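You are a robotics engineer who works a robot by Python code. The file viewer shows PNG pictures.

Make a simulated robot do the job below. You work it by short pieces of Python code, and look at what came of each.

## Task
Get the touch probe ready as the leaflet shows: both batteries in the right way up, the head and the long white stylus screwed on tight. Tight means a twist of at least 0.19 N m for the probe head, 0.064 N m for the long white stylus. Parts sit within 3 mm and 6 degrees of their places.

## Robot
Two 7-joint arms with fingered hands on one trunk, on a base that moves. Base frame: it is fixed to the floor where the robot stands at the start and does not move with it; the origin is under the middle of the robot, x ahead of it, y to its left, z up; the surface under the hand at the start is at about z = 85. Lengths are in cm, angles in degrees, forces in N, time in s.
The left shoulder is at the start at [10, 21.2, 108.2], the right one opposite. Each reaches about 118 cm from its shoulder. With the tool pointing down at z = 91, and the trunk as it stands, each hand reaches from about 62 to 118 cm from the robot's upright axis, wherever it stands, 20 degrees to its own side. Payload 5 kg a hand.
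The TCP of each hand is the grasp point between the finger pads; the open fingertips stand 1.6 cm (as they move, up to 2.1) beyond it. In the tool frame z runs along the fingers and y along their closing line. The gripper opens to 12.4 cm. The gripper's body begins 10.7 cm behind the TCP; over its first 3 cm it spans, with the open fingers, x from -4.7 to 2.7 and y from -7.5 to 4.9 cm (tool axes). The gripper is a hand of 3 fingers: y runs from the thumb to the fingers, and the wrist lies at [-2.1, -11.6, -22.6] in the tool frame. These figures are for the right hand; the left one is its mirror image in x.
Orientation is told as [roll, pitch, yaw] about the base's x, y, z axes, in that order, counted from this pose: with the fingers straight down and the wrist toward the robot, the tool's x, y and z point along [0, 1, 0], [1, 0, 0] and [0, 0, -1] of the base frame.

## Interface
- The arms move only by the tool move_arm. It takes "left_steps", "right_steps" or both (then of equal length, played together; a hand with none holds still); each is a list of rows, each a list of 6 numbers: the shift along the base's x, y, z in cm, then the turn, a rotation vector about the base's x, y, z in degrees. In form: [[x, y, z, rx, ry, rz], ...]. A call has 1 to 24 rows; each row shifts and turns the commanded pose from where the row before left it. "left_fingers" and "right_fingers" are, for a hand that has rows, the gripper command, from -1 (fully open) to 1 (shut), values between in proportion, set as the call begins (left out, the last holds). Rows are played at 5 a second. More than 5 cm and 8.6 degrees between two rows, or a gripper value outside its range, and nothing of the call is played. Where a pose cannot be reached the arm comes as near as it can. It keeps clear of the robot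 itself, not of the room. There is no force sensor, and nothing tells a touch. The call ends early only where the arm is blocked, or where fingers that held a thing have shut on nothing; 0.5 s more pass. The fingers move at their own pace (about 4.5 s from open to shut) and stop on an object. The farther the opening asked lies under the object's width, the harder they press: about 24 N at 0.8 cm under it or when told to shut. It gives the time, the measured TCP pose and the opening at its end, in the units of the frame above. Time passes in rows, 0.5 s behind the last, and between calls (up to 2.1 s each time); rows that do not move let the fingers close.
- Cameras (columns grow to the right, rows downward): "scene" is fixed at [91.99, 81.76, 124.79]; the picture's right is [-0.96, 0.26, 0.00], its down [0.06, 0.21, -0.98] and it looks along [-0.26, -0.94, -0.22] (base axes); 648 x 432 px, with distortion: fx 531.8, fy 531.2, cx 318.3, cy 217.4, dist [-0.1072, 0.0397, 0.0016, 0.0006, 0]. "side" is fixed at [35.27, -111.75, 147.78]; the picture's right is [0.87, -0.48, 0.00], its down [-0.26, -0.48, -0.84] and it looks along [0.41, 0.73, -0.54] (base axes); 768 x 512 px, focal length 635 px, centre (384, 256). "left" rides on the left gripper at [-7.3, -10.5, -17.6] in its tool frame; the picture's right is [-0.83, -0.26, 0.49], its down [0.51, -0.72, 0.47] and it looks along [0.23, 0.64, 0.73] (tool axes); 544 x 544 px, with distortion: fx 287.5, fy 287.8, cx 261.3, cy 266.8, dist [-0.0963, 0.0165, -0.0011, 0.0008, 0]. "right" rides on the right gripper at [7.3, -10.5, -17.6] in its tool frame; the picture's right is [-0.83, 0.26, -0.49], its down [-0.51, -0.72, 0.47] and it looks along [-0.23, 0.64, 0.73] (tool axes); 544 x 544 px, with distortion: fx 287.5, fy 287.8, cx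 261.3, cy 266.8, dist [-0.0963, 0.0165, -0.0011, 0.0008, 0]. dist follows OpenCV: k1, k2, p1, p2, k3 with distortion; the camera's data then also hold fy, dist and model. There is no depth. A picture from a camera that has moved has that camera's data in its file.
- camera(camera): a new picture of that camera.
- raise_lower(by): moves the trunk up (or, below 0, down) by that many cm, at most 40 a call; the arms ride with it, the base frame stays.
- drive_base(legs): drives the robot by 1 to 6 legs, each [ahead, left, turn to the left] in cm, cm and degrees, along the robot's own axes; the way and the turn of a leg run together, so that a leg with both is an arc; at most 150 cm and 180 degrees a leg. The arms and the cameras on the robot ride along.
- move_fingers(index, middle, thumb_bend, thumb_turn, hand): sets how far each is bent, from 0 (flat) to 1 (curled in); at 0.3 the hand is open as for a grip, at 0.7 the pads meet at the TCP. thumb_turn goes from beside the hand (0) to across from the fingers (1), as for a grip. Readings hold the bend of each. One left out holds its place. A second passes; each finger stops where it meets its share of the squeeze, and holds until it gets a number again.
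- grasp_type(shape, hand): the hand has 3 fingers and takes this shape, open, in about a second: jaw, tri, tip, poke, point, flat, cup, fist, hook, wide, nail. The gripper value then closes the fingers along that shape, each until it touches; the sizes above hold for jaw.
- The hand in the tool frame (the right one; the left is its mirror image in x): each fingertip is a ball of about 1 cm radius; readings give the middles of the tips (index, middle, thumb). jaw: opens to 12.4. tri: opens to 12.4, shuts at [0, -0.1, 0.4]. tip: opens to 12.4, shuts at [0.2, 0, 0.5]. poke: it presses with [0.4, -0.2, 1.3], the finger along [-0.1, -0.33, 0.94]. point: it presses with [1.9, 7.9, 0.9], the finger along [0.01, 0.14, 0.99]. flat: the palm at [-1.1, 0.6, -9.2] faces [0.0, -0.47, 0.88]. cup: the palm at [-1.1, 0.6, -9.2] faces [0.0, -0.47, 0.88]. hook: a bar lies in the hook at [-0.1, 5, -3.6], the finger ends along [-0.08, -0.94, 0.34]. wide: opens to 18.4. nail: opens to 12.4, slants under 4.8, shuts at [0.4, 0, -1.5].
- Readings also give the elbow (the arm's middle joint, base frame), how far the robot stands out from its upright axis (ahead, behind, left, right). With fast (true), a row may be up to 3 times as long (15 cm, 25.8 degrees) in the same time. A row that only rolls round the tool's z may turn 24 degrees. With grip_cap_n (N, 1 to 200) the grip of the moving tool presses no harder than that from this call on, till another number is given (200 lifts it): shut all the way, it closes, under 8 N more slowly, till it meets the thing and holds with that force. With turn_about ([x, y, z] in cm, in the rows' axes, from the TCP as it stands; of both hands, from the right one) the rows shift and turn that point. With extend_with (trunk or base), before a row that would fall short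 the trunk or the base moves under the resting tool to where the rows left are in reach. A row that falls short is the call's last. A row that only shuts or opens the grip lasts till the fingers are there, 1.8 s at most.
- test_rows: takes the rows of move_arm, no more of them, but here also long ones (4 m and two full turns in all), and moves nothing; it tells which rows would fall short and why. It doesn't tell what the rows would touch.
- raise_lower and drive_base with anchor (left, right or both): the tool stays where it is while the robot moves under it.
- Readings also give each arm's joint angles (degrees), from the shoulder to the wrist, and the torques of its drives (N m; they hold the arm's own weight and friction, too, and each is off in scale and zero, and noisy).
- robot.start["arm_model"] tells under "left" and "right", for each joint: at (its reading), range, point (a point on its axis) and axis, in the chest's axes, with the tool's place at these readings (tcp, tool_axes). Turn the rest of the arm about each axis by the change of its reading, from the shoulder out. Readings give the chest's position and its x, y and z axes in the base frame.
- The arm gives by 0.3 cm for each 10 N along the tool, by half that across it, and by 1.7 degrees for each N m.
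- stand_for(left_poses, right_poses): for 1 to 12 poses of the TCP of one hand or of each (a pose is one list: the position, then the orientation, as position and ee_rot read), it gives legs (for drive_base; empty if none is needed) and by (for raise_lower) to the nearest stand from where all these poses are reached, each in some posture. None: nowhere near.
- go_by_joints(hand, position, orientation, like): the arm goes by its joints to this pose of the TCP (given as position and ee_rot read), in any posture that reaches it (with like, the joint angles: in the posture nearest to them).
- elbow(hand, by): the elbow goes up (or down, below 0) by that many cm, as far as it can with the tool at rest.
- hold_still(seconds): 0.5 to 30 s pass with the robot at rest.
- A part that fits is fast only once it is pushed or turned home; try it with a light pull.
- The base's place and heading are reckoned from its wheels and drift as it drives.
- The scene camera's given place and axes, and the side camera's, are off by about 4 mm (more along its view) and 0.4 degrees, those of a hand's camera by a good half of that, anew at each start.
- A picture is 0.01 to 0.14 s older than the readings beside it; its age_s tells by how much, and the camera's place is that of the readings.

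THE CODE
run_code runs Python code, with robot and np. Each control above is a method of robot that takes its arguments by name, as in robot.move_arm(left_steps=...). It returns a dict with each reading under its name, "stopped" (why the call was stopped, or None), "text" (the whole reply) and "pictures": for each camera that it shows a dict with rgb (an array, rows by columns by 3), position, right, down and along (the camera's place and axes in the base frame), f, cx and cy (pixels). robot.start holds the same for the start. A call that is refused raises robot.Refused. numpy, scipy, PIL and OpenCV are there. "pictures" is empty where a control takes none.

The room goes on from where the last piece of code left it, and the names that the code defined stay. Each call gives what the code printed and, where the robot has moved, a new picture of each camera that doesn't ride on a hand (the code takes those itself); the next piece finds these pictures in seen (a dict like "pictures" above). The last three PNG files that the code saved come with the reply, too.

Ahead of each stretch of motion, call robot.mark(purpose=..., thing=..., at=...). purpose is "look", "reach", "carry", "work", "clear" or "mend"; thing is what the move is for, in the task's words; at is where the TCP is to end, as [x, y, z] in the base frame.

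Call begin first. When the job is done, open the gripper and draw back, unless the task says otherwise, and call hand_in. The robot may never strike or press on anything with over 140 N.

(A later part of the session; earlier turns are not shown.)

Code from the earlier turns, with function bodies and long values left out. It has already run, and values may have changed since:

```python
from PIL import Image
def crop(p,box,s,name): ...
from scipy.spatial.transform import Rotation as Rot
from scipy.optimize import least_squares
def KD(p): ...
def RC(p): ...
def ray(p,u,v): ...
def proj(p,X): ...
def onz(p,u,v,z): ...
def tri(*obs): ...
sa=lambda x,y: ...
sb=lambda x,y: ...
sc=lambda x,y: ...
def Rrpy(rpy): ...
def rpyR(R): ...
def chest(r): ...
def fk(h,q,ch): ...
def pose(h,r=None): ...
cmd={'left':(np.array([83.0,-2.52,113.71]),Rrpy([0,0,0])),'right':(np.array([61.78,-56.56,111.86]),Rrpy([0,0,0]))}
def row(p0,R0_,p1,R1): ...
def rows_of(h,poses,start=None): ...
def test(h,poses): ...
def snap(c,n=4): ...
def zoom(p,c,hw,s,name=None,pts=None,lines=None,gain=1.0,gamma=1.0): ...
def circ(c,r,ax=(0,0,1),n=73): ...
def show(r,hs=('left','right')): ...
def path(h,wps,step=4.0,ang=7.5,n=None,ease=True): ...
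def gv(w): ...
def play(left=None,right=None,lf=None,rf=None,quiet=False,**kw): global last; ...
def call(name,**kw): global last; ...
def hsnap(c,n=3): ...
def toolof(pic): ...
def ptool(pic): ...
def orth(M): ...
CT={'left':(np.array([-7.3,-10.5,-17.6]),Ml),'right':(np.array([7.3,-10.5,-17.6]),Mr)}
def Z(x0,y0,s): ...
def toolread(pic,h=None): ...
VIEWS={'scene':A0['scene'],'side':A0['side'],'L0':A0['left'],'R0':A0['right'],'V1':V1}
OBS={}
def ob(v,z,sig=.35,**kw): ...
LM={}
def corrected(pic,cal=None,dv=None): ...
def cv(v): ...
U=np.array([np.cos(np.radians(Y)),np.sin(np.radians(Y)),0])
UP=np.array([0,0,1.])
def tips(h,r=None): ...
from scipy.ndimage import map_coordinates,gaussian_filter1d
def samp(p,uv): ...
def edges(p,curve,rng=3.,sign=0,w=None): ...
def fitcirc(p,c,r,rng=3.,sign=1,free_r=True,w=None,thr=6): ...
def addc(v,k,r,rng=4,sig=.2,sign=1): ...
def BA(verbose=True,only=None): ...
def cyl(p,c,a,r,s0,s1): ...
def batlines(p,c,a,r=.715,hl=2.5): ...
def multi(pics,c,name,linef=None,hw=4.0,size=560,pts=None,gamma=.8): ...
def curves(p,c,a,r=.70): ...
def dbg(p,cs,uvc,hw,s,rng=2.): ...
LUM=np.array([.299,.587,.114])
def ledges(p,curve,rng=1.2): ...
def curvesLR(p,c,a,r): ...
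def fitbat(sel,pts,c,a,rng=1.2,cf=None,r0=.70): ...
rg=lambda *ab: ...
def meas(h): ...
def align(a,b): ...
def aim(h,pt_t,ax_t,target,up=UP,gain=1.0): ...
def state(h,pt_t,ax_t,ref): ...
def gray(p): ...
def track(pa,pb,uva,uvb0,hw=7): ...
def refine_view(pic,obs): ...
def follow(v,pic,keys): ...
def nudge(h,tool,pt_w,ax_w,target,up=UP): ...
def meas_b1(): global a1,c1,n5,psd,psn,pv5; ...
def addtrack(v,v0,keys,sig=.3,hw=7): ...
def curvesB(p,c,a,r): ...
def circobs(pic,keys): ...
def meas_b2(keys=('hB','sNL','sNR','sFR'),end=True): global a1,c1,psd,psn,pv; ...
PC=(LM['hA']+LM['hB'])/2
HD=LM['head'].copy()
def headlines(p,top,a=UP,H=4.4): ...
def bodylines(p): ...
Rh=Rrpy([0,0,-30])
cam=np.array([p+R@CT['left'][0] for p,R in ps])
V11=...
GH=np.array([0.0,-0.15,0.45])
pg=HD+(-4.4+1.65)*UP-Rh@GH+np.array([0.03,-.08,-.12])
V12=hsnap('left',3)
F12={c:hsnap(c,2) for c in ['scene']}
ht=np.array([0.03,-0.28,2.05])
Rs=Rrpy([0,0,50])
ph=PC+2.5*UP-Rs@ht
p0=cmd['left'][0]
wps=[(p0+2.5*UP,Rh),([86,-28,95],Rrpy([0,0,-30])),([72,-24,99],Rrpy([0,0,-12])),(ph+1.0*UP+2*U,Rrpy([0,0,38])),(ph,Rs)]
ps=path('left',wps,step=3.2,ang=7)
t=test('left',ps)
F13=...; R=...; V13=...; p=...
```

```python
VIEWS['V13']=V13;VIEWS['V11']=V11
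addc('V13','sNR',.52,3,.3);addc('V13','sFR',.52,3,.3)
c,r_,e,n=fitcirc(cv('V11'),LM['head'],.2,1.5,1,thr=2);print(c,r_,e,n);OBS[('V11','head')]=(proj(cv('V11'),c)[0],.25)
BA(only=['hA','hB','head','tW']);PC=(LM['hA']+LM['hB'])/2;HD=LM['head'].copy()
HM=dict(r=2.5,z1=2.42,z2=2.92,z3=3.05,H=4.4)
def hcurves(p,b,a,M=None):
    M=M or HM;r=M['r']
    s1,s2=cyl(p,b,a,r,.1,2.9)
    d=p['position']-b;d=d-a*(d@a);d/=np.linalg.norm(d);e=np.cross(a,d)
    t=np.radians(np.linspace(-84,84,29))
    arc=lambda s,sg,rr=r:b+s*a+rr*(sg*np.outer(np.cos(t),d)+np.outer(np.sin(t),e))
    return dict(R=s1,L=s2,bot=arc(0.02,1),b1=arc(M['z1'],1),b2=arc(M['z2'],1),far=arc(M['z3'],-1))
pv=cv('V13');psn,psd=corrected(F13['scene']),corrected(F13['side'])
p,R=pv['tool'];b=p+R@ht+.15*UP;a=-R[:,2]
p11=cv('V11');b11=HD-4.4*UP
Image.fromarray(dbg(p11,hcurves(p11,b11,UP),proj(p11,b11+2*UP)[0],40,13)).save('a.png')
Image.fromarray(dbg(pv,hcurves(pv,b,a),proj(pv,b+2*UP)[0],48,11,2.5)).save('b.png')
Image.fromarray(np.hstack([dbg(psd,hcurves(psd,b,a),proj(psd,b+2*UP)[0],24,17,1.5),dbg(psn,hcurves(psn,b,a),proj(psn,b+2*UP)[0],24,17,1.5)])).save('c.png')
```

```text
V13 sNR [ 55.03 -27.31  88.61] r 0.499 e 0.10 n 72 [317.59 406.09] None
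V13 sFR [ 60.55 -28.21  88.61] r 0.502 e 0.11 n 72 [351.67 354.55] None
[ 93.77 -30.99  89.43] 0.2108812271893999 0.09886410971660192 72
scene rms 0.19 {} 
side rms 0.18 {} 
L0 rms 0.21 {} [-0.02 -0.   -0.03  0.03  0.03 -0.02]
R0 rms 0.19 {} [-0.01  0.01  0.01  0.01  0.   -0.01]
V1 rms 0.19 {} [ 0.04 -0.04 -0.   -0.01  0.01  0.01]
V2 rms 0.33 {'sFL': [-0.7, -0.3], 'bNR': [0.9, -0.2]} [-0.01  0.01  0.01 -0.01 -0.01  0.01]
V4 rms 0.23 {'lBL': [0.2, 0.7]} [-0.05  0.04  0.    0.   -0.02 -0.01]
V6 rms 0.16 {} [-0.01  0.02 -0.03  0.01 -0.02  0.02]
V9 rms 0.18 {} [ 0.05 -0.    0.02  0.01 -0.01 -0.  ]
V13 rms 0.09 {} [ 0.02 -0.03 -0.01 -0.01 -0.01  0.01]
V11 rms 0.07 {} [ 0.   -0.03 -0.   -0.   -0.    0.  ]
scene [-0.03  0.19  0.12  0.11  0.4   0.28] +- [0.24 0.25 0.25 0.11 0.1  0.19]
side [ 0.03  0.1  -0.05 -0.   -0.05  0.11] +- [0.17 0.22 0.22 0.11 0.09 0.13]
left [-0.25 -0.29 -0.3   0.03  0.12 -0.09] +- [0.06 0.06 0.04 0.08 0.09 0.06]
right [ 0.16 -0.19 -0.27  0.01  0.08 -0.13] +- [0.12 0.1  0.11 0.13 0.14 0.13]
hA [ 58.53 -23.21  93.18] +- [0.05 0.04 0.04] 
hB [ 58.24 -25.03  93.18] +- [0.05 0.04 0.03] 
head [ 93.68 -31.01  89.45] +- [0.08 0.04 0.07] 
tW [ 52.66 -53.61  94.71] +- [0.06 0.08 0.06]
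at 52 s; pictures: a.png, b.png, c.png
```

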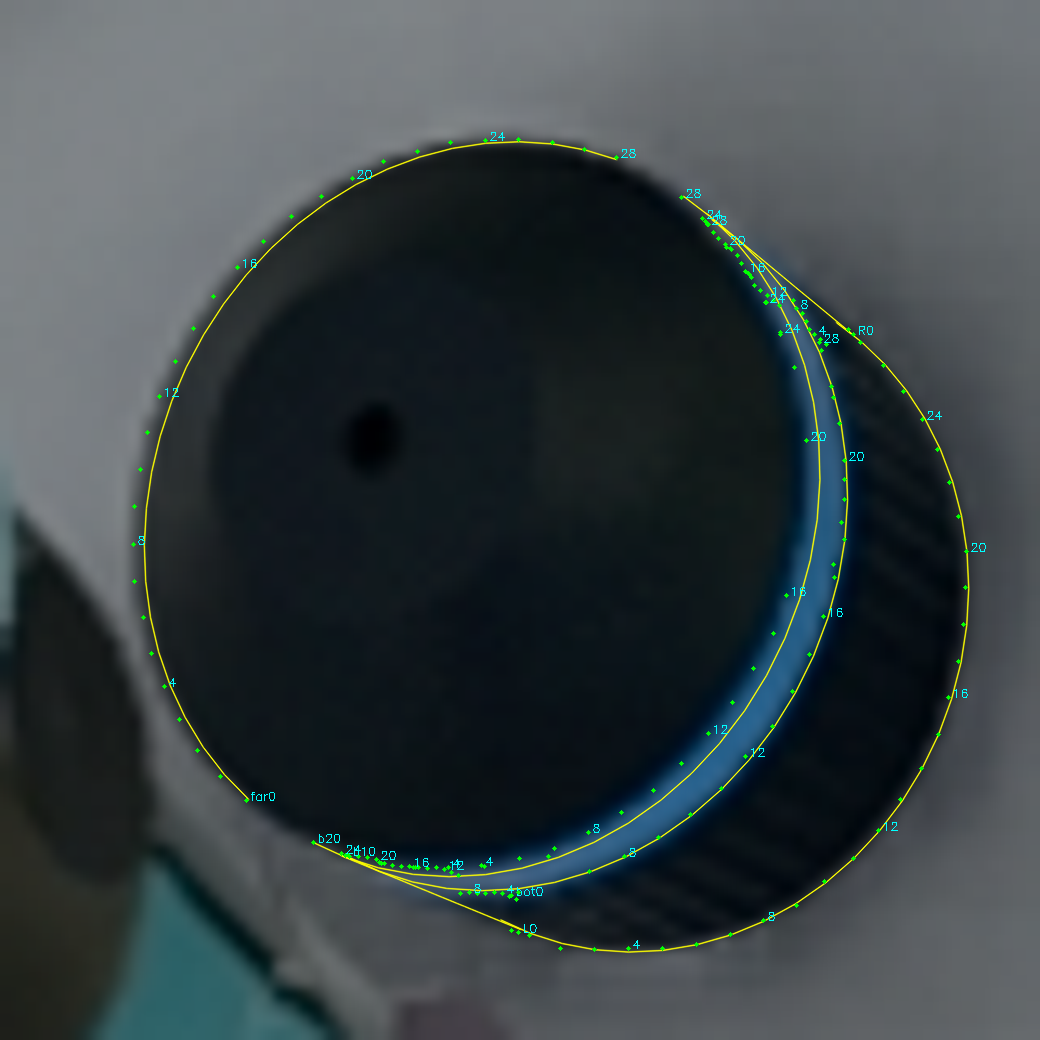

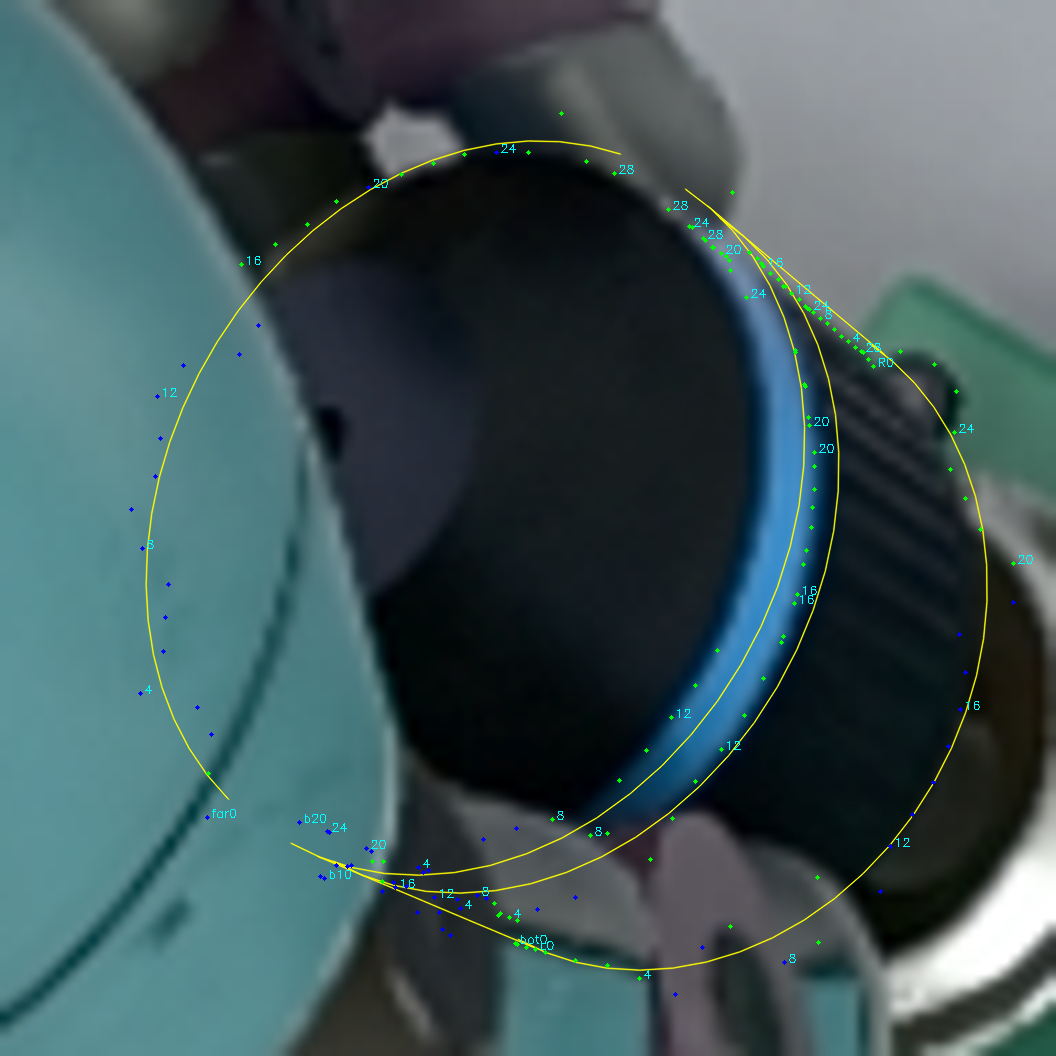

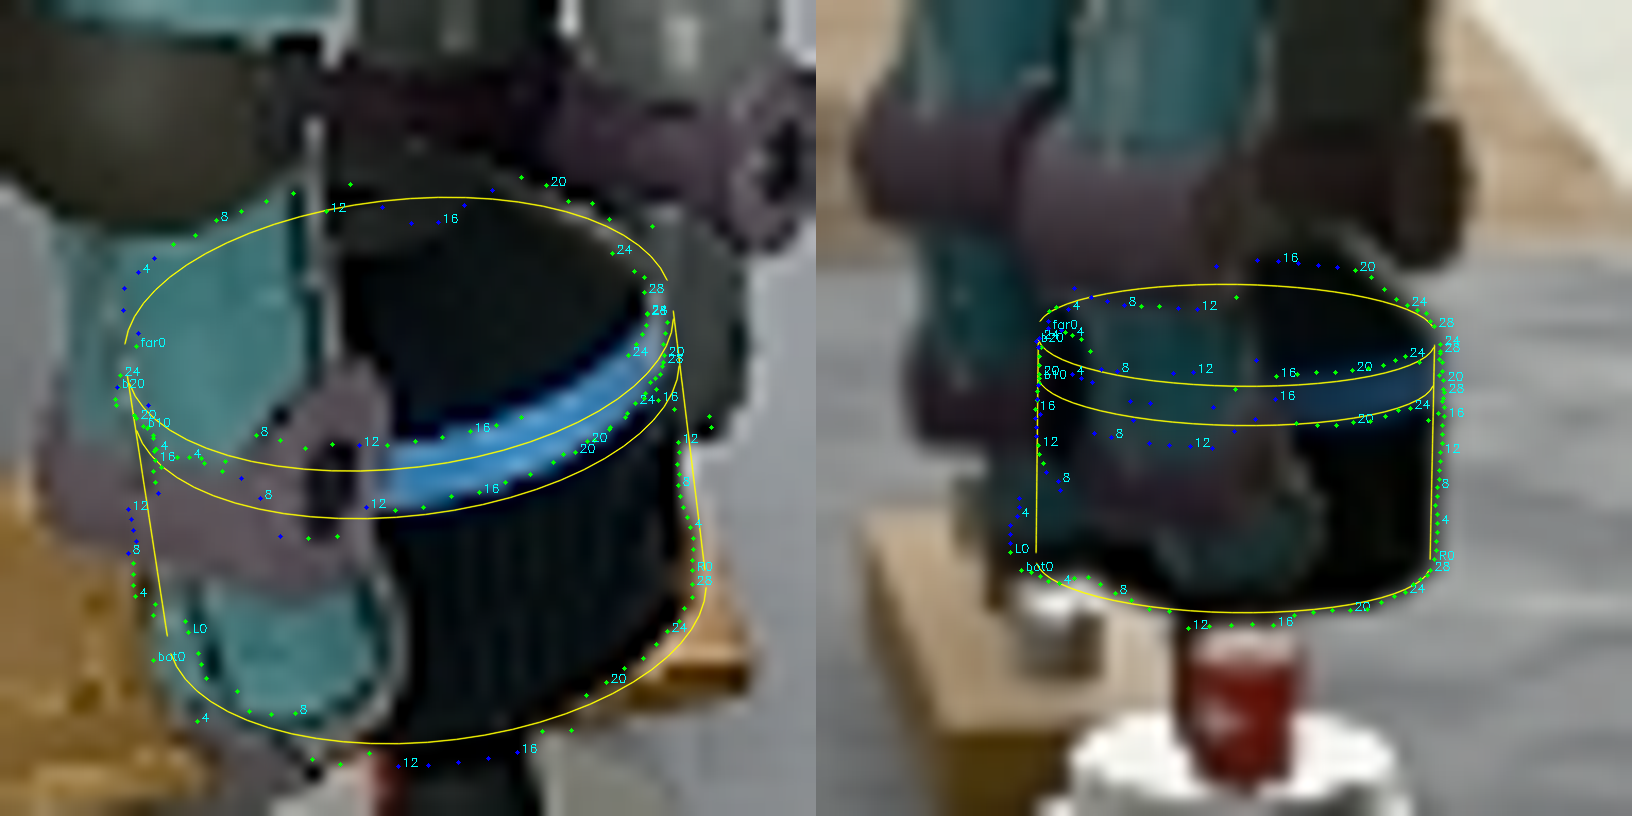

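```python
HM=dict(r=2.5,z1=2.42,z2=3.05,z3=3.1,r2=2.47,r3=2.5,z0=0.02)
def hcurves(p,b,a,M=None):
    M=M or HM;r=M['r']
    s1,s2=cyl(p,b,a,r,.1,2.9)
    d=p['position']-b;d=d-a*(d@a);d/=np.linalg.norm(d);e=np.cross(a,d)
    t=np.radians(np.linspace(-84,84,29))
    arc=lambda s,sg,rr=r:b+s*a+rr*(sg*np.outer(np.cos(t),d)+np.outer(np.sin(t),e))
    return dict(R=s1,L=s2,bot=arc(M['z0'],1),b1=arc(M['z1'],1),b2=arc(M['z2'],1,M['r2']),far=arc(M['z3'],-1,M['r3']))
def sedges(p,curve,a,sign,rng):
    uv=proj(p,curve);t=np.gradient(uv,axis=0);t/=np.linalg.norm(t,axis=1)[:,None]+1e-9;n=np.c_[t[:,1],-t[:,0]]
    up=proj(p,curve+.1*a)-uv;n=n*np.sign((n*up).sum(1).mean())
    s=np.arange(-rng-2,rng+2.01,.05);I=samp(p,uv[:,None]+s[None,:,None]*n[:,None])@LUM
    m=sign*gaussian_filter1d(I,11,axis=1,order=1)*20*(np.abs(s)<=rng)[None];k=m.argmax(1)
    return uv+s[k][:,None]*n,m.max(1)*(np.abs(s[k])<rng-.06),n
def hedges(sel,b,a,M,rng):
    E=[]
    for j,(p,d) in enumerate(sel):
        cs=hcurves(p,b,a,M)
        for k,idx in d.items():
            rr=rng*(1 if p['name'] in('left','right') else .6)
            e,m,n=sedges(p,cs[k],a,{'b1':1,'b2':-1}[k],rr*1.5) if k in('b1','b2') else ledges(p,cs[k],rr)
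            idx=[i for i in idx if m[i]>4]
            if idx: E.append((j,k,idx,e[idx],n[idx]))
    return E
def hres(sel,E,b,a,M):
    css=[hcurves(p,b,a,M) for p,d in sel]
    return np.concatenate([((proj(sel[j][0],css[j][k])[idx]-e)*n).sum(1)/.3 for j,k,idx,e,n in E])
full={'bot':rg(0,28),'b1':rg(5,23),'b2':rg(5,23),'L':rg(0,12),'R':rg(0,12)}
sel=[(p11,{'bot':rg(0,28),'b1':rg(5,23),'b2':rg(5,23),'far':rg(0,28)})]+[(cv(v),full) for v in('V9','V1','scene')]
ks=list(HM)
for it in range(2):
    E=hedges(sel,b11,UP,HM,1.5)
    s=least_squares(lambda x:hres(sel,E,b11,UP,dict(zip(ks,x))),[HM[k] for k in ks],loss='cauchy',f_scale=1.5);HM=dict(zip(ks,s.x))
print(HM,np.median(np.abs(s.fun))*.3)
def fithead(sel,b,a,rng=2.5,pts=(),prior=None):
    x=np.r_[b,a[:2]/a[2]]
    def ba(x): a=np.r_[x[3:5],1];return x[:3],a/np.linalg.norm(a)
    for it in range(4):
        E=hedges(sel,*ba(x),HM,rng if it<2 else 1.4)
        def f(x):
            b,a=ba(x);o=[hres(sel,E,b,a,HM)]+[(proj(p,b+4.4*a)[0]-uv)/sg for p,uv,sg in pts]
            if prior: o.append((x-prior[0])/prior[1])
            return np.concatenate(o)
        s=least_squares(f,x,loss='cauchy',f_scale=1.5);x=s.x
    sd=np.sqrt(np.diag(np.linalg.inv(s.jac.T@s.jac)));b,a=ba(x)
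    print('head underside - body top',b-PC,'+-',sd[:3],'tilt',np.degrees(a[:2]),'+-',np.degrees(sd[3:]),'med %.2f'%(np.median(np.abs(s.fun))*.3));return b,a
selL={'b1':rg(10,23),'b2':rg(9,25),'far':rg(21,23,25,28),'R':rg(0,12),'bot':rg(21,24)}
sel=[(pv,selL),(psd,{'b1':rg(13,24),'b2':rg(13,24),'R':rg(0,11),'bot':rg(17,27)}),(psn,{'b1':rg(17,24),'b2':rg(17,24),'R':rg(0,16),'bot':rg(7,10,18,27)})]
b1,a1=fithead(sel,b,a,3)
multi([pv,psn,psd],b1,'a.png',lambda p:list(hcurves(p,b1,a1).values())+[circ(b1+4.4*a1,1.2,a1),circ(b1+4.4*a1,.2,a1)]+bodylines(p),hw=6,gamma=.6)
p,R=pv['tool'];print(R.T@(b1-p),R.T@a1)
```

```text
{'r': np.float64(2.491513062946426), 'z1': np.float64(2.4153188165680963), 'z2': np.float64(2.980710221012675), 'z3': np.float64(3.2290848095922424), 'r2': np.float64(2.447865603125263), 'r3': np.float64(2.4726416910966647), 'z0': np.float64(-0.03672131592331989)} 0.1523928554765233
head underside - body top [-0.06 -0.1   2.65] +- [0.01 0.03 0.01] tilt [-0.91  2.58] +- [0.23 0.38] med 0.15
[ 0.03 -0.45  1.8 ] [ 0.04  0.02 -1.  ]
at 52 s; pictures: a.png
```

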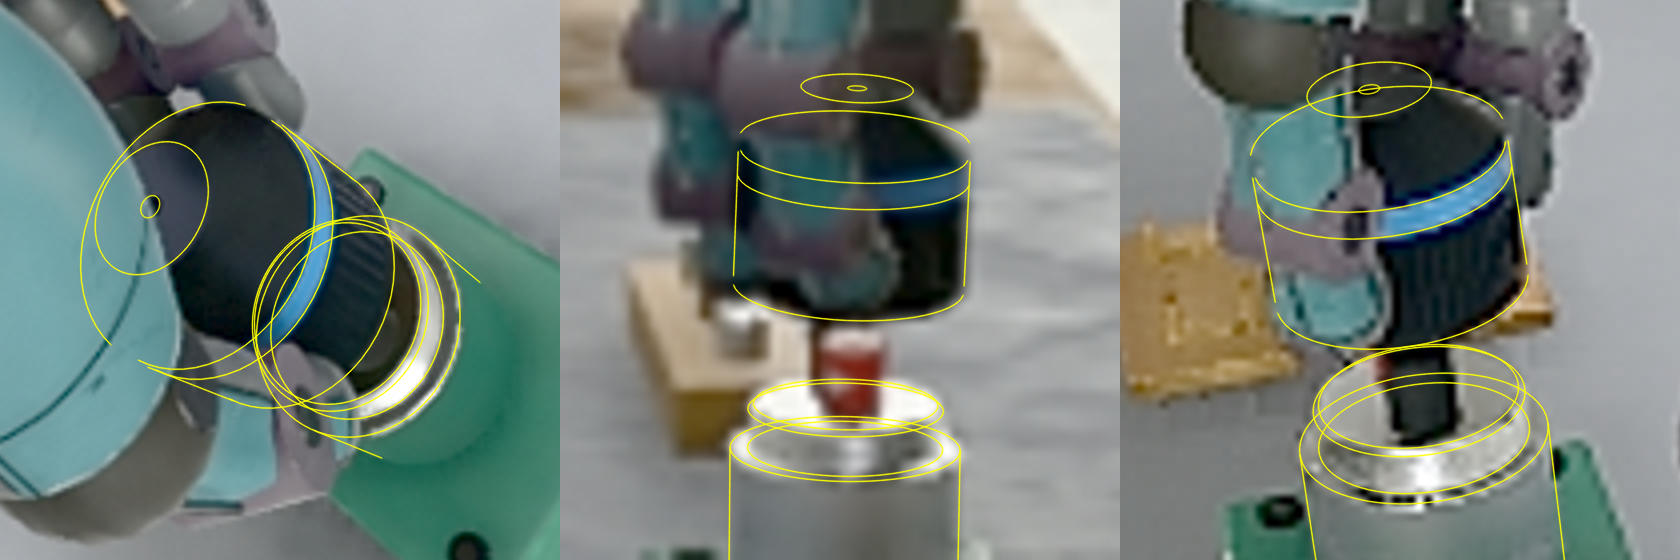

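```python
p,R=pv['tool'];ht=R.T@(b1-p);hat=R.T@a1
tg=nudge('left',pv['tool'],b1,a1,PC+.2*UP)
r=play(left=path('left',[(tg[0]+1.6*UP,tg[1]),tg],n=5));state('left',ht,hat,PC)
def screwobs(pic,keys,ref=None):
    q=corrected(pic);obs=[]
    for k in keys:
        uv=proj(q,LM[k])[0]
        if not(10<uv[0]<534 and 10<uv[1]<534): continue
        c,r,e,n=fitcirc(q,LM[k],.51,3)
        if n>60 and e<.35 and abs(r-.51)<.05 and np.linalg.norm(c-LM[k])<.35: obs.append((LM[k],proj(q,c)[0],.2))
    print(len(obs),'screws',end=' ');return obs
SK=['sNL','sNR','sFL','sFR']
def meas_h(fixed=True,name='a.png'):
    global pv,psn,psd,b1,a1
    V=hsnap('left',3);F={c:hsnap(c,2) for c in ['scene','side']}
    pv=refine_view(V,screwobs(V,SK));psn,psd=corrected(F['scene']),corrected(F['side'])
    p,R=pv['tool'];b=p+R@ht;a=R@hat;print('rigid',b-PC,np.degrees(a[:2]))
    sel=[(pv,selL)]
    if fixed: sel+=[(psd,{'b1':rg(13,24),'b2':rg(13,24),'R':rg(0,11),'bot':rg(17,27)}),(psn,{'b1':rg(17,24),'b2':rg(17,24),'R':rg(0,16),'bot':rg(7,10,18,27)})]
    b1,a1=fithead(sel,b,a,2,prior=None if fixed else (np.r_[b,a[:2]],np.r_[.2,.2,.2,.05,.05]));print('in tool',R.T@(b1-p),R.T@a1)
    multi([pv,psn,psd],b1+.7*UP,name,lambda p:list(hcurves(p,b1,a1).values())+[circ(PC-UP,2.5)],hw=5,gamma=.6)
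meas_h()
```

```text
t 53.1 stopped None chest [8.39, -0.07, 109.44]
left [58.72, -23.89, 95.18] [2.5, -1.5, 50.0] cmd [ 58.75 -23.92  95.29] [ 2.35 -1.4  49.97] w 3.92 [0.59, 0.59, 0.57, 1.0] [[-1.27, 2.59, 0.5], [1.27, 2.68, 0.49], [-0.01, -3.63, 0.37]]
   q [147.5, -7.8, -96.9, 95.0, 92.2, -113.2, 146.7] tau [39.97, 7.7, 14.93, -7.37, -0.87, -1.07, 0.12] elbow [53.69, 11.4, 124.65]
offset [-0.01 -0.01  0.2 ] tilt [ 0.08 -0.33] err [-0.03  0.02 -0.1 ]
2 screws dv [ 0.04  0.06  0.03  0.01 -0.01 -0.  ] res 1.1287508264015595
rigid [0.03 0.04 0.23] [ 0.08 -0.34]
head underside - body top [0.   0.13 0.16] +- [0.02 0.03 0.01] tilt [ 0.55 -0.78] +- [0.29 0.35] med 0.15
in tool [ 0.11 -0.4   1.88] [ 0.03  0.02 -1.  ]
at 53 s; pictures: scene, side, a.png
```

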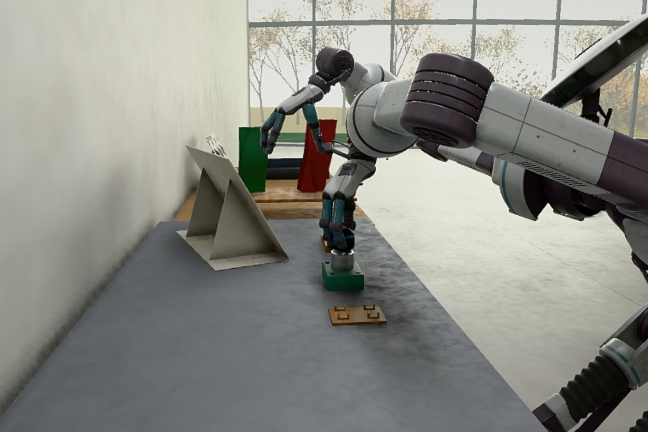

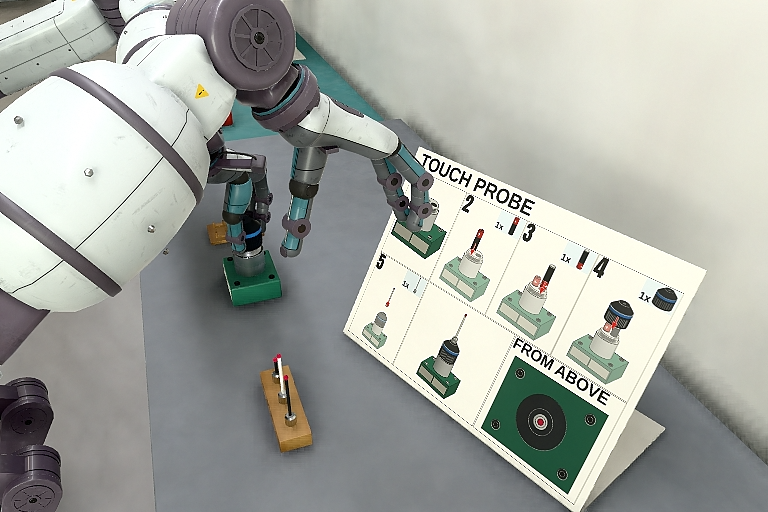

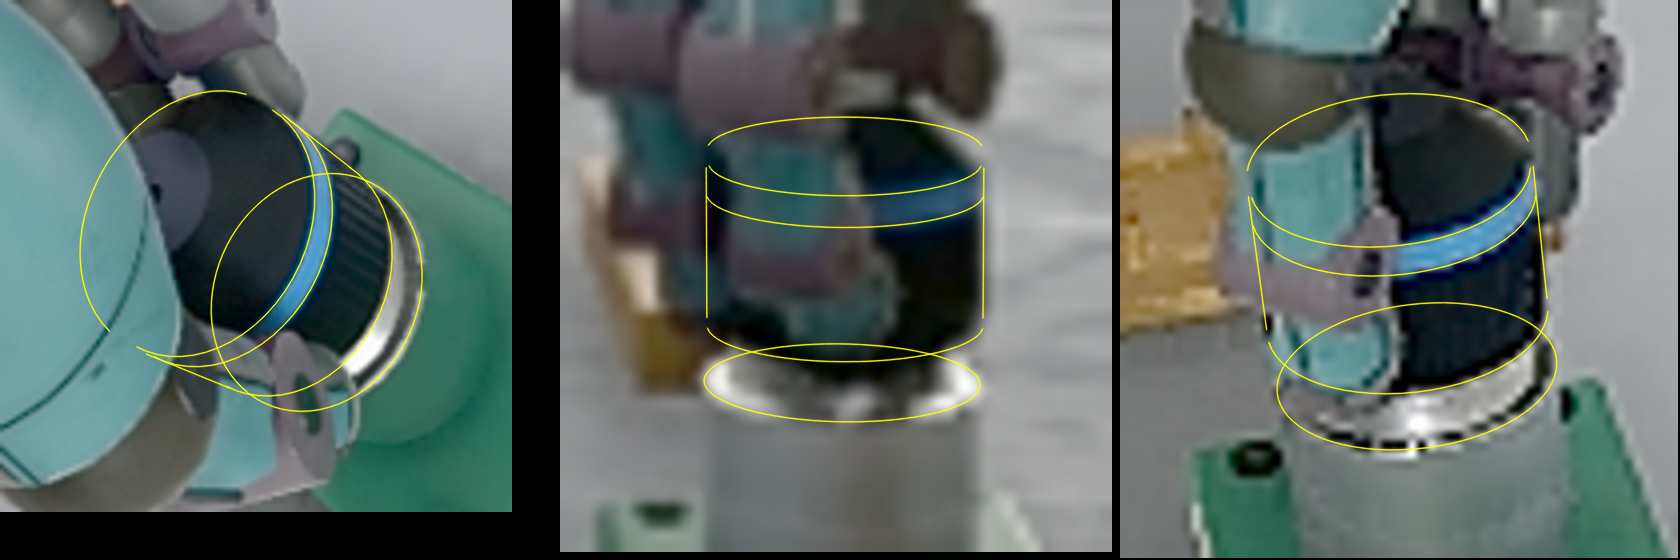

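```python
p,R=pv['tool'];ht=(ht+R.T@(b1-p))/2;hat=(hat+R.T@a1);hat/=np.linalg.norm(hat)
tg=nudge('left',pv['tool'],p+R@ht,R@hat,PC)
r=play(left=[(tg[0]-z*UP,tg[1]) for z in (-.08,.15,.35,.55)]);state('left',ht,hat,PC)
meas_h()
```

```text
t 54.4 stopped None chest [8.4, -0.07, 109.44]
left [58.69, -23.95, 94.72] [1.7, -1.1, 50.0] cmd [ 58.73 -23.99  94.55] [ 1.76 -1.17 49.98] w 3.86 [0.6, 0.59, 0.57, 1.0] [[-1.32, 2.52, 0.47], [1.19, 2.71, 0.48], [0.14, -3.57, 0.46]]
   q [147.0, -7.7, -97.0, 95.5, 91.6, -112.5, 147.6] tau [37.94, 6.78, 14.09, -7.0, -0.37, -1.1, -0.16] elbow [54.02, 11.18, 124.0]
offset [-0.04 -0.08 -0.33] tilt [-0.02  0.28] err [-0.03  0.01  0.15]
2 screws dv [ 0.06 -0.02 -0.02 -0.   -0.01  0.01] res 1.1658811941972484
rigid [ 0.02 -0.1  -0.35] [-0.04  0.28]
head underside - body top [ 0.01 -0.07 -0.41] +- [0.01 0.03 0.01] tilt [0.14 0.67] +- [0.25 0.35] med 0.16
in tool [ 0.1  -0.41  1.9 ] [ 0.03  0.03 -1.  ]
at 54 s; pictures: scene, side, a.png
```

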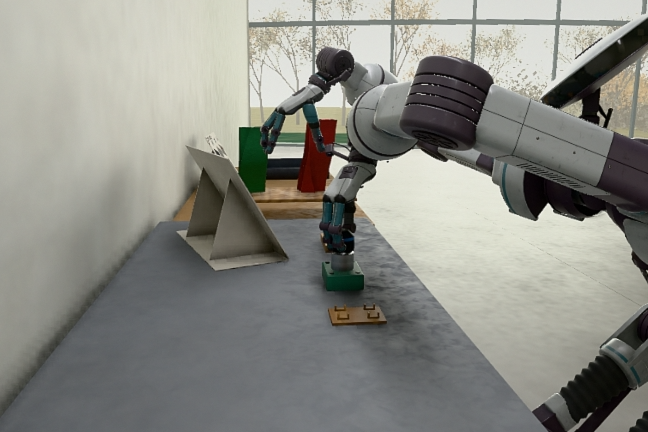

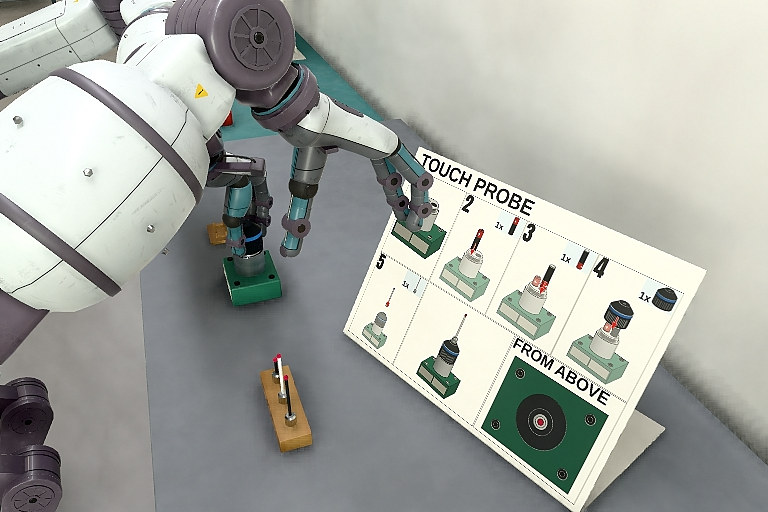

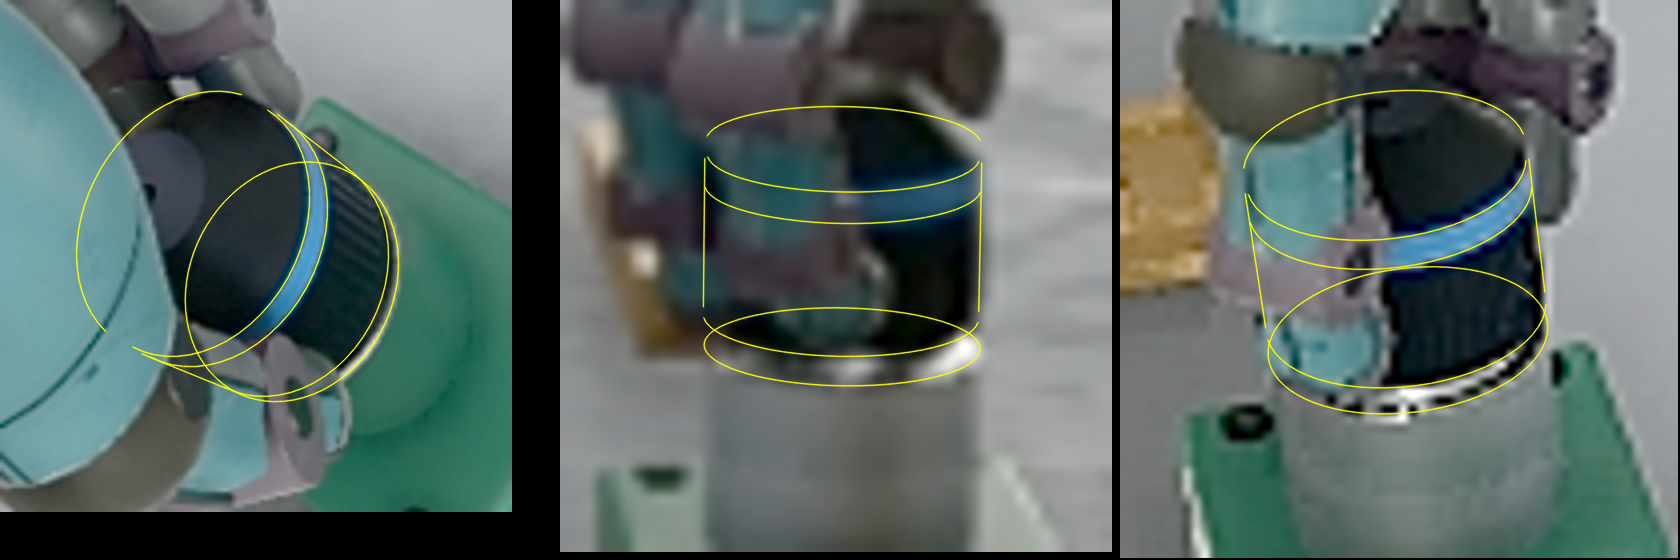

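```python
ht=np.array([.09,-.41,1.87])
def Rz(d): return Rot.from_euler('z',d,degrees=True).as_matrix()
def screw(h,pt,axis_xy,deg,dz,dz0=0.,per=8.3):
    p0,R0c=cmd[h];c0=p0+R0c@pt;N=int(np.ceil(abs(deg)/per+1))
    w=np.ones(N);w[0]=w[-1]=.5;u=np.cumsum(w)/w.sum();out=[]
    for i,s in enumerate(u):
        k=min(1,(i+1)/3);c=np.r_[c0[:2]+(np.array(axis_xy[:2])-c0[:2])*k,c0[2]+dz0*k+dz*s];R=Rz(deg*s)@R0c;out.append((c-R@pt,R))
    return out
robot.mark(purpose='work',thing='probe head',at=list(map(float,cmd['left'][0]-.5*UP)))
ps=screw('left',ht,PC,-120,-.08,-.12)
t=test('left',ps)
KN=[pv]
r=play(left=ps);state('left',ht,hat,PC)
meas_h(False);KN.append(pv)
```

```text
left every row is in reach
left fingertips at the last pose, as now bent (base frame): [[58.0, -27.3, 93.7], [60.4, -26.6, 93.8], [57.2, -21.0, 93.8]]
t 58.1 stopped None chest [8.36, -0.05, 109.38]
left [58.51, -24.61, 94.42] [1.7, -1.1, -69.6] cmd [ 58.37 -24.52  94.35] [  1.76  -1.17 -70.02] w 3.93 [0.6, 0.59, 0.57, 1.0] [[-1.26, 2.44, 0.49], [1.19, 2.71, 0.48], [-0.14, -3.59, 0.41]]
   q [137.5, 16.8, -90.3, 112.0, 80.6, -55.6, 31.4] tau [38.36, 0.44, 13.7, -4.07, -0.28, 0.58, 0.0] elbow [55.92, 31.5, 117.06]
offset [ 0.1  -0.08 -0.61] tilt [ 0.19 -0.08] err [ 0.11 -0.09  0.11]
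2 screws dv [-0.08  0.09 -0.    0.01  0.01 -0.01] res 1.8956520060466888
rigid [ 0.02  0.01 -0.61] [ 0.2  -0.09]
head underside - body top [-0.05  0.02 -0.55] +- [0.07 0.07 0.11] tilt [ 0.94 -0.55] +- [0.38 0.46] med 0.10
in tool [ 0.03 -0.44  1.81] [ 0.04  0.03 -1.  ]
at 58 s; pictures: scene, side, a.png
```

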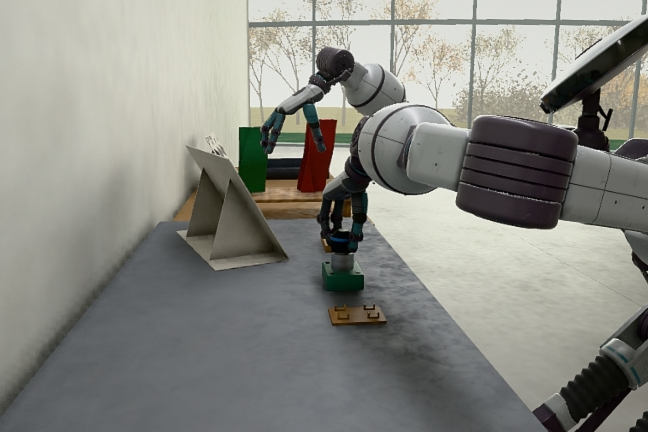

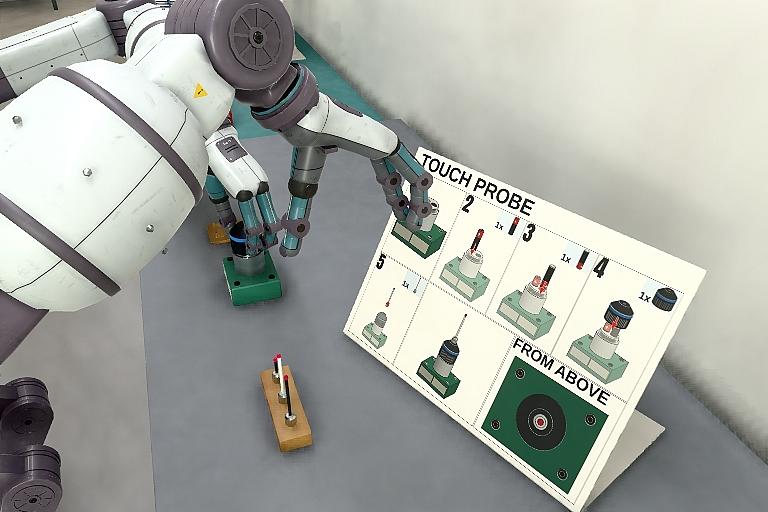

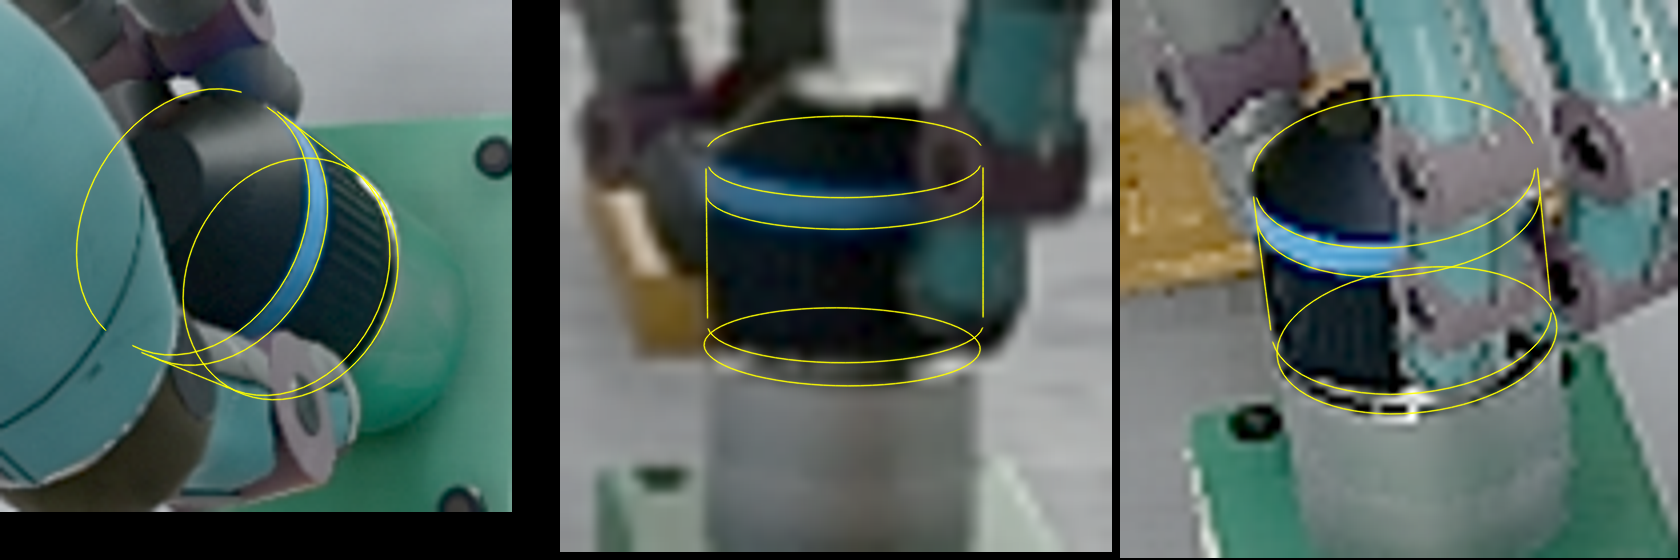

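```python
def knurl(p,b=None,a=None):
    if b is None: pp,R=p['tool'];b=pp+R@ht;a=R@hat
    d=p['position']-b;d=d-a*(d@a);d/=np.linalg.norm(d);e=np.cross(a,d)
    t=np.arange(-10,60,.25);tr=np.radians(t);I=0
    for z in np.linspace(.6,1.8,7): I=I+samp(p,proj(p,b+z*a+2.5*(np.outer(np.cos(tr),d)+np.outer(np.sin(tr),e))))@LUM
    I=I/7;I=I-gaussian_filter1d(I,16);w=np.hanning(len(t))
    Ns=np.arange(30,100);F=np.array([(I*w*np.exp(-1j*N*(tr-np.radians(25)))).sum() for N in Ns]);k=np.abs(F).argmax()
    return Ns[k],round(float(-np.degrees(np.angle(F[k]))/Ns[k]),2),round(float(np.abs(F[k])/w.sum()),2)
def ringz(p,z0):
    b=PC+z0*UP;cs=hcurves(p,b,UP);mid=(cs['b1']+cs['b2'])/2;c=samp(p,proj(p,mid))
    ok=(c[:,2]>1.6*c[:,0])&(c[:,2]>1.28*c[:,1])&(c[:,2]>35);idx=[i for i in range(4,25) if ok[i-1:i+2].all()]
    if len(idx)<3: return None
    sel=[(p,{'b1':idx,'b2':idx})];E=hedges(sel,b,UP,HM,2.)
    s=least_squares(lambda x:hres(sel,E,PC+x[0]*UP,UP,HM),[z0]);return round(float(s.x[0]),3),len(idx)
print([knurl(p) for p in KN],[ringz(p,-.55) for p in (pv,psn,psd)])
ps=screw('left',ht,PC,-150,-.12)
t=test('left',ps)
r=play(left=ps);state('left',ht,hat,PC)
meas_h(False);KN.append(pv)
print([knurl(p) for p in KN],[ringz(p,-.65) for p in (pv,psn,psd)])
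```

```text
[(np.int64(48), 3.58, 1.41), (np.int64(47), -0.75, 1.54)] [(-0.506, 15), (-0.435, 13), (-0.475, 9)]
left every row is in reach
left fingertips at the last pose, as now bent (base frame): [[57.0, -21.2, 93.6], [55.3, -22.9, 93.6], [61.0, -26.0, 93.6]]
t 62.6 stopped None chest [8.37, -0.05, 109.4]
left [58.15, -23.72, 94.37] [1.8, -1.2, 140.2] cmd [ 58.2  -23.77  94.23] [  1.76  -1.17 139.98] w 4.1 [0.61, 0.6, 0.57, 1.0] [[-1.26, 2.44, 0.49], [1.23, 2.6, 0.42], [-0.03, -3.67, 0.36]]
   q [137.8, -8.6, -93.6, 72.5, 130.2, -115.4, -133.8] tau [40.62, 3.2, 12.17, -4.69, 0.27, -0.76, 0.06] elbow [55.85, 10.53, 117.23]
offset [-0.02  0.03 -0.68] tilt [-0.14  0.03] err [-0.02  0.03  0.16]
3 screws dv [ 0.03  0.04 -0.01  0.02 -0.02  0.02] res 1.1577679432133436
rigid [ 0.01  0.07 -0.68] [-0.16  0.01]
head underside - body top [ 0.04  0.02 -0.61] +- [0.09 0.02 0.1 ] tilt [-0.78 -0.13] +- [0.5  0.29] med 0.10
in tool [ 0.12 -0.46  1.8 ] [ 0.04  0.03 -1.  ]
[(np.int64(48), 3.58, 1.41), (np.int64(47), -0.75, 1.54), (np.int64(48), -3.01, 0.8)] [(-0.577, 14), (-0.493, 14), (-0.534, 21)]
at 63 s; pictures: scene, side, a.png
```

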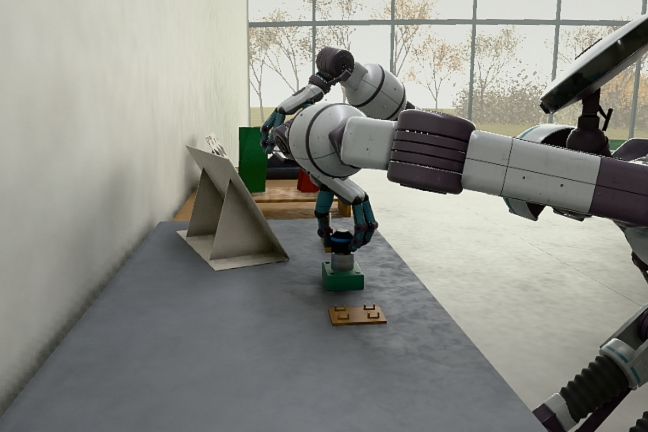

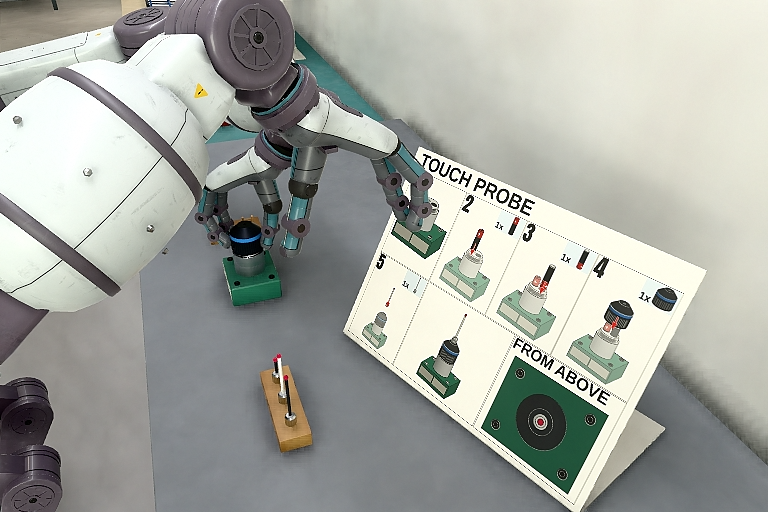

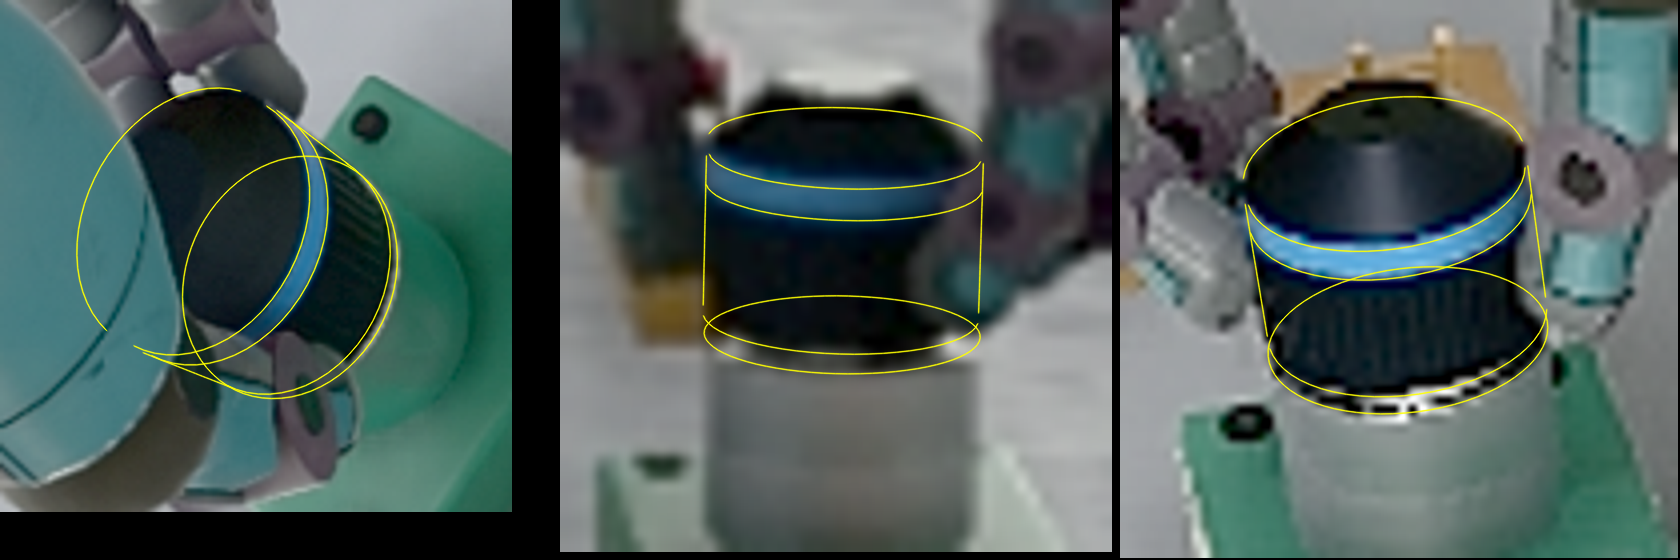

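```python
def roll(h,deg,per,dz=0.,start=None,ease=(.45,)):
    p0,R0c=start or cmd[h];k=len(ease);N=int(np.ceil(abs(deg)/per+2*(k-sum(ease))))
    w=np.ones(N);w[:k]=ease;w[N-k:]=ease[::-1];u=np.cumsum(w)/w.sum()
    return [(p0+dz*s*UP,Rz(deg*s)@R0c) for s in u]
zh=-.53
r=play(left=[cmd['left']],lf=gv(7.0),quiet=True);print(r['left_width'],r['left_fingertips'],r['time_s'])
q0=(PC+(zh+1.95)*UP,Rrpy([0,0,-213]))
ps=[q0]+roll('left',273,19,start=q0,ease=(.6,))
t=test('left',ps)
r=play(left=ps)
V=hsnap('left',3);F={c:hsnap(c,2) for c in ['scene','side']}
pv=refine_view(V,screwobs(V,SK));psn,psd=corrected(F['scene']),corrected(F['side'])
print([ringz(p,-.55) for p in (pv,psn,psd)])
multi([pv,psn,psd],PC,'a.png',lambda p:[circ(PC-UP,2.5)],hw=6,gamma=.6)
```

```text
6.98 [[-1.24, 4.39, 0.45], [1.22, 4.49, 0.48], [0.05, -4.75, 0.41]] 64.1
left every row is in reach
left fingertips at the last pose, as now bent (base frame): [[61.6, -20.9, 93.9], [59.5, -19.6, 93.9], [56.0, -28.1, 94.0]]
t 68.4 stopped None chest [8.34, 0.15, 109.41]
left [58.25, -24.08, 94.46] [-0.1, -0.1, 60.4] cmd [ 58.39 -24.12  94.6 ] [ 0.  0. 60.] w 7.0 [0.48, 0.47, 0.47, 1.0] [[-1.24, 4.39, 0.45], [1.22, 4.49, 0.48], [-0.04, -4.62, 0.37]]
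   q [146.2, -8.4, -96.6, 93.5, 95.8, -114.3, 157.7] tau [39.21, 7.63, 15.12, -6.67, -0.68, -0.97, -0.01] elbow [53.91, 10.6, 123.74]
2 screws dv [ 0.04  0.    0.    0.    0.   -0.03] res 1.0091386838439576
[(-0.592, 18), (-0.5, 5), (-0.526, 10)]
at 68 s; pictures: scene, side, a.png
```

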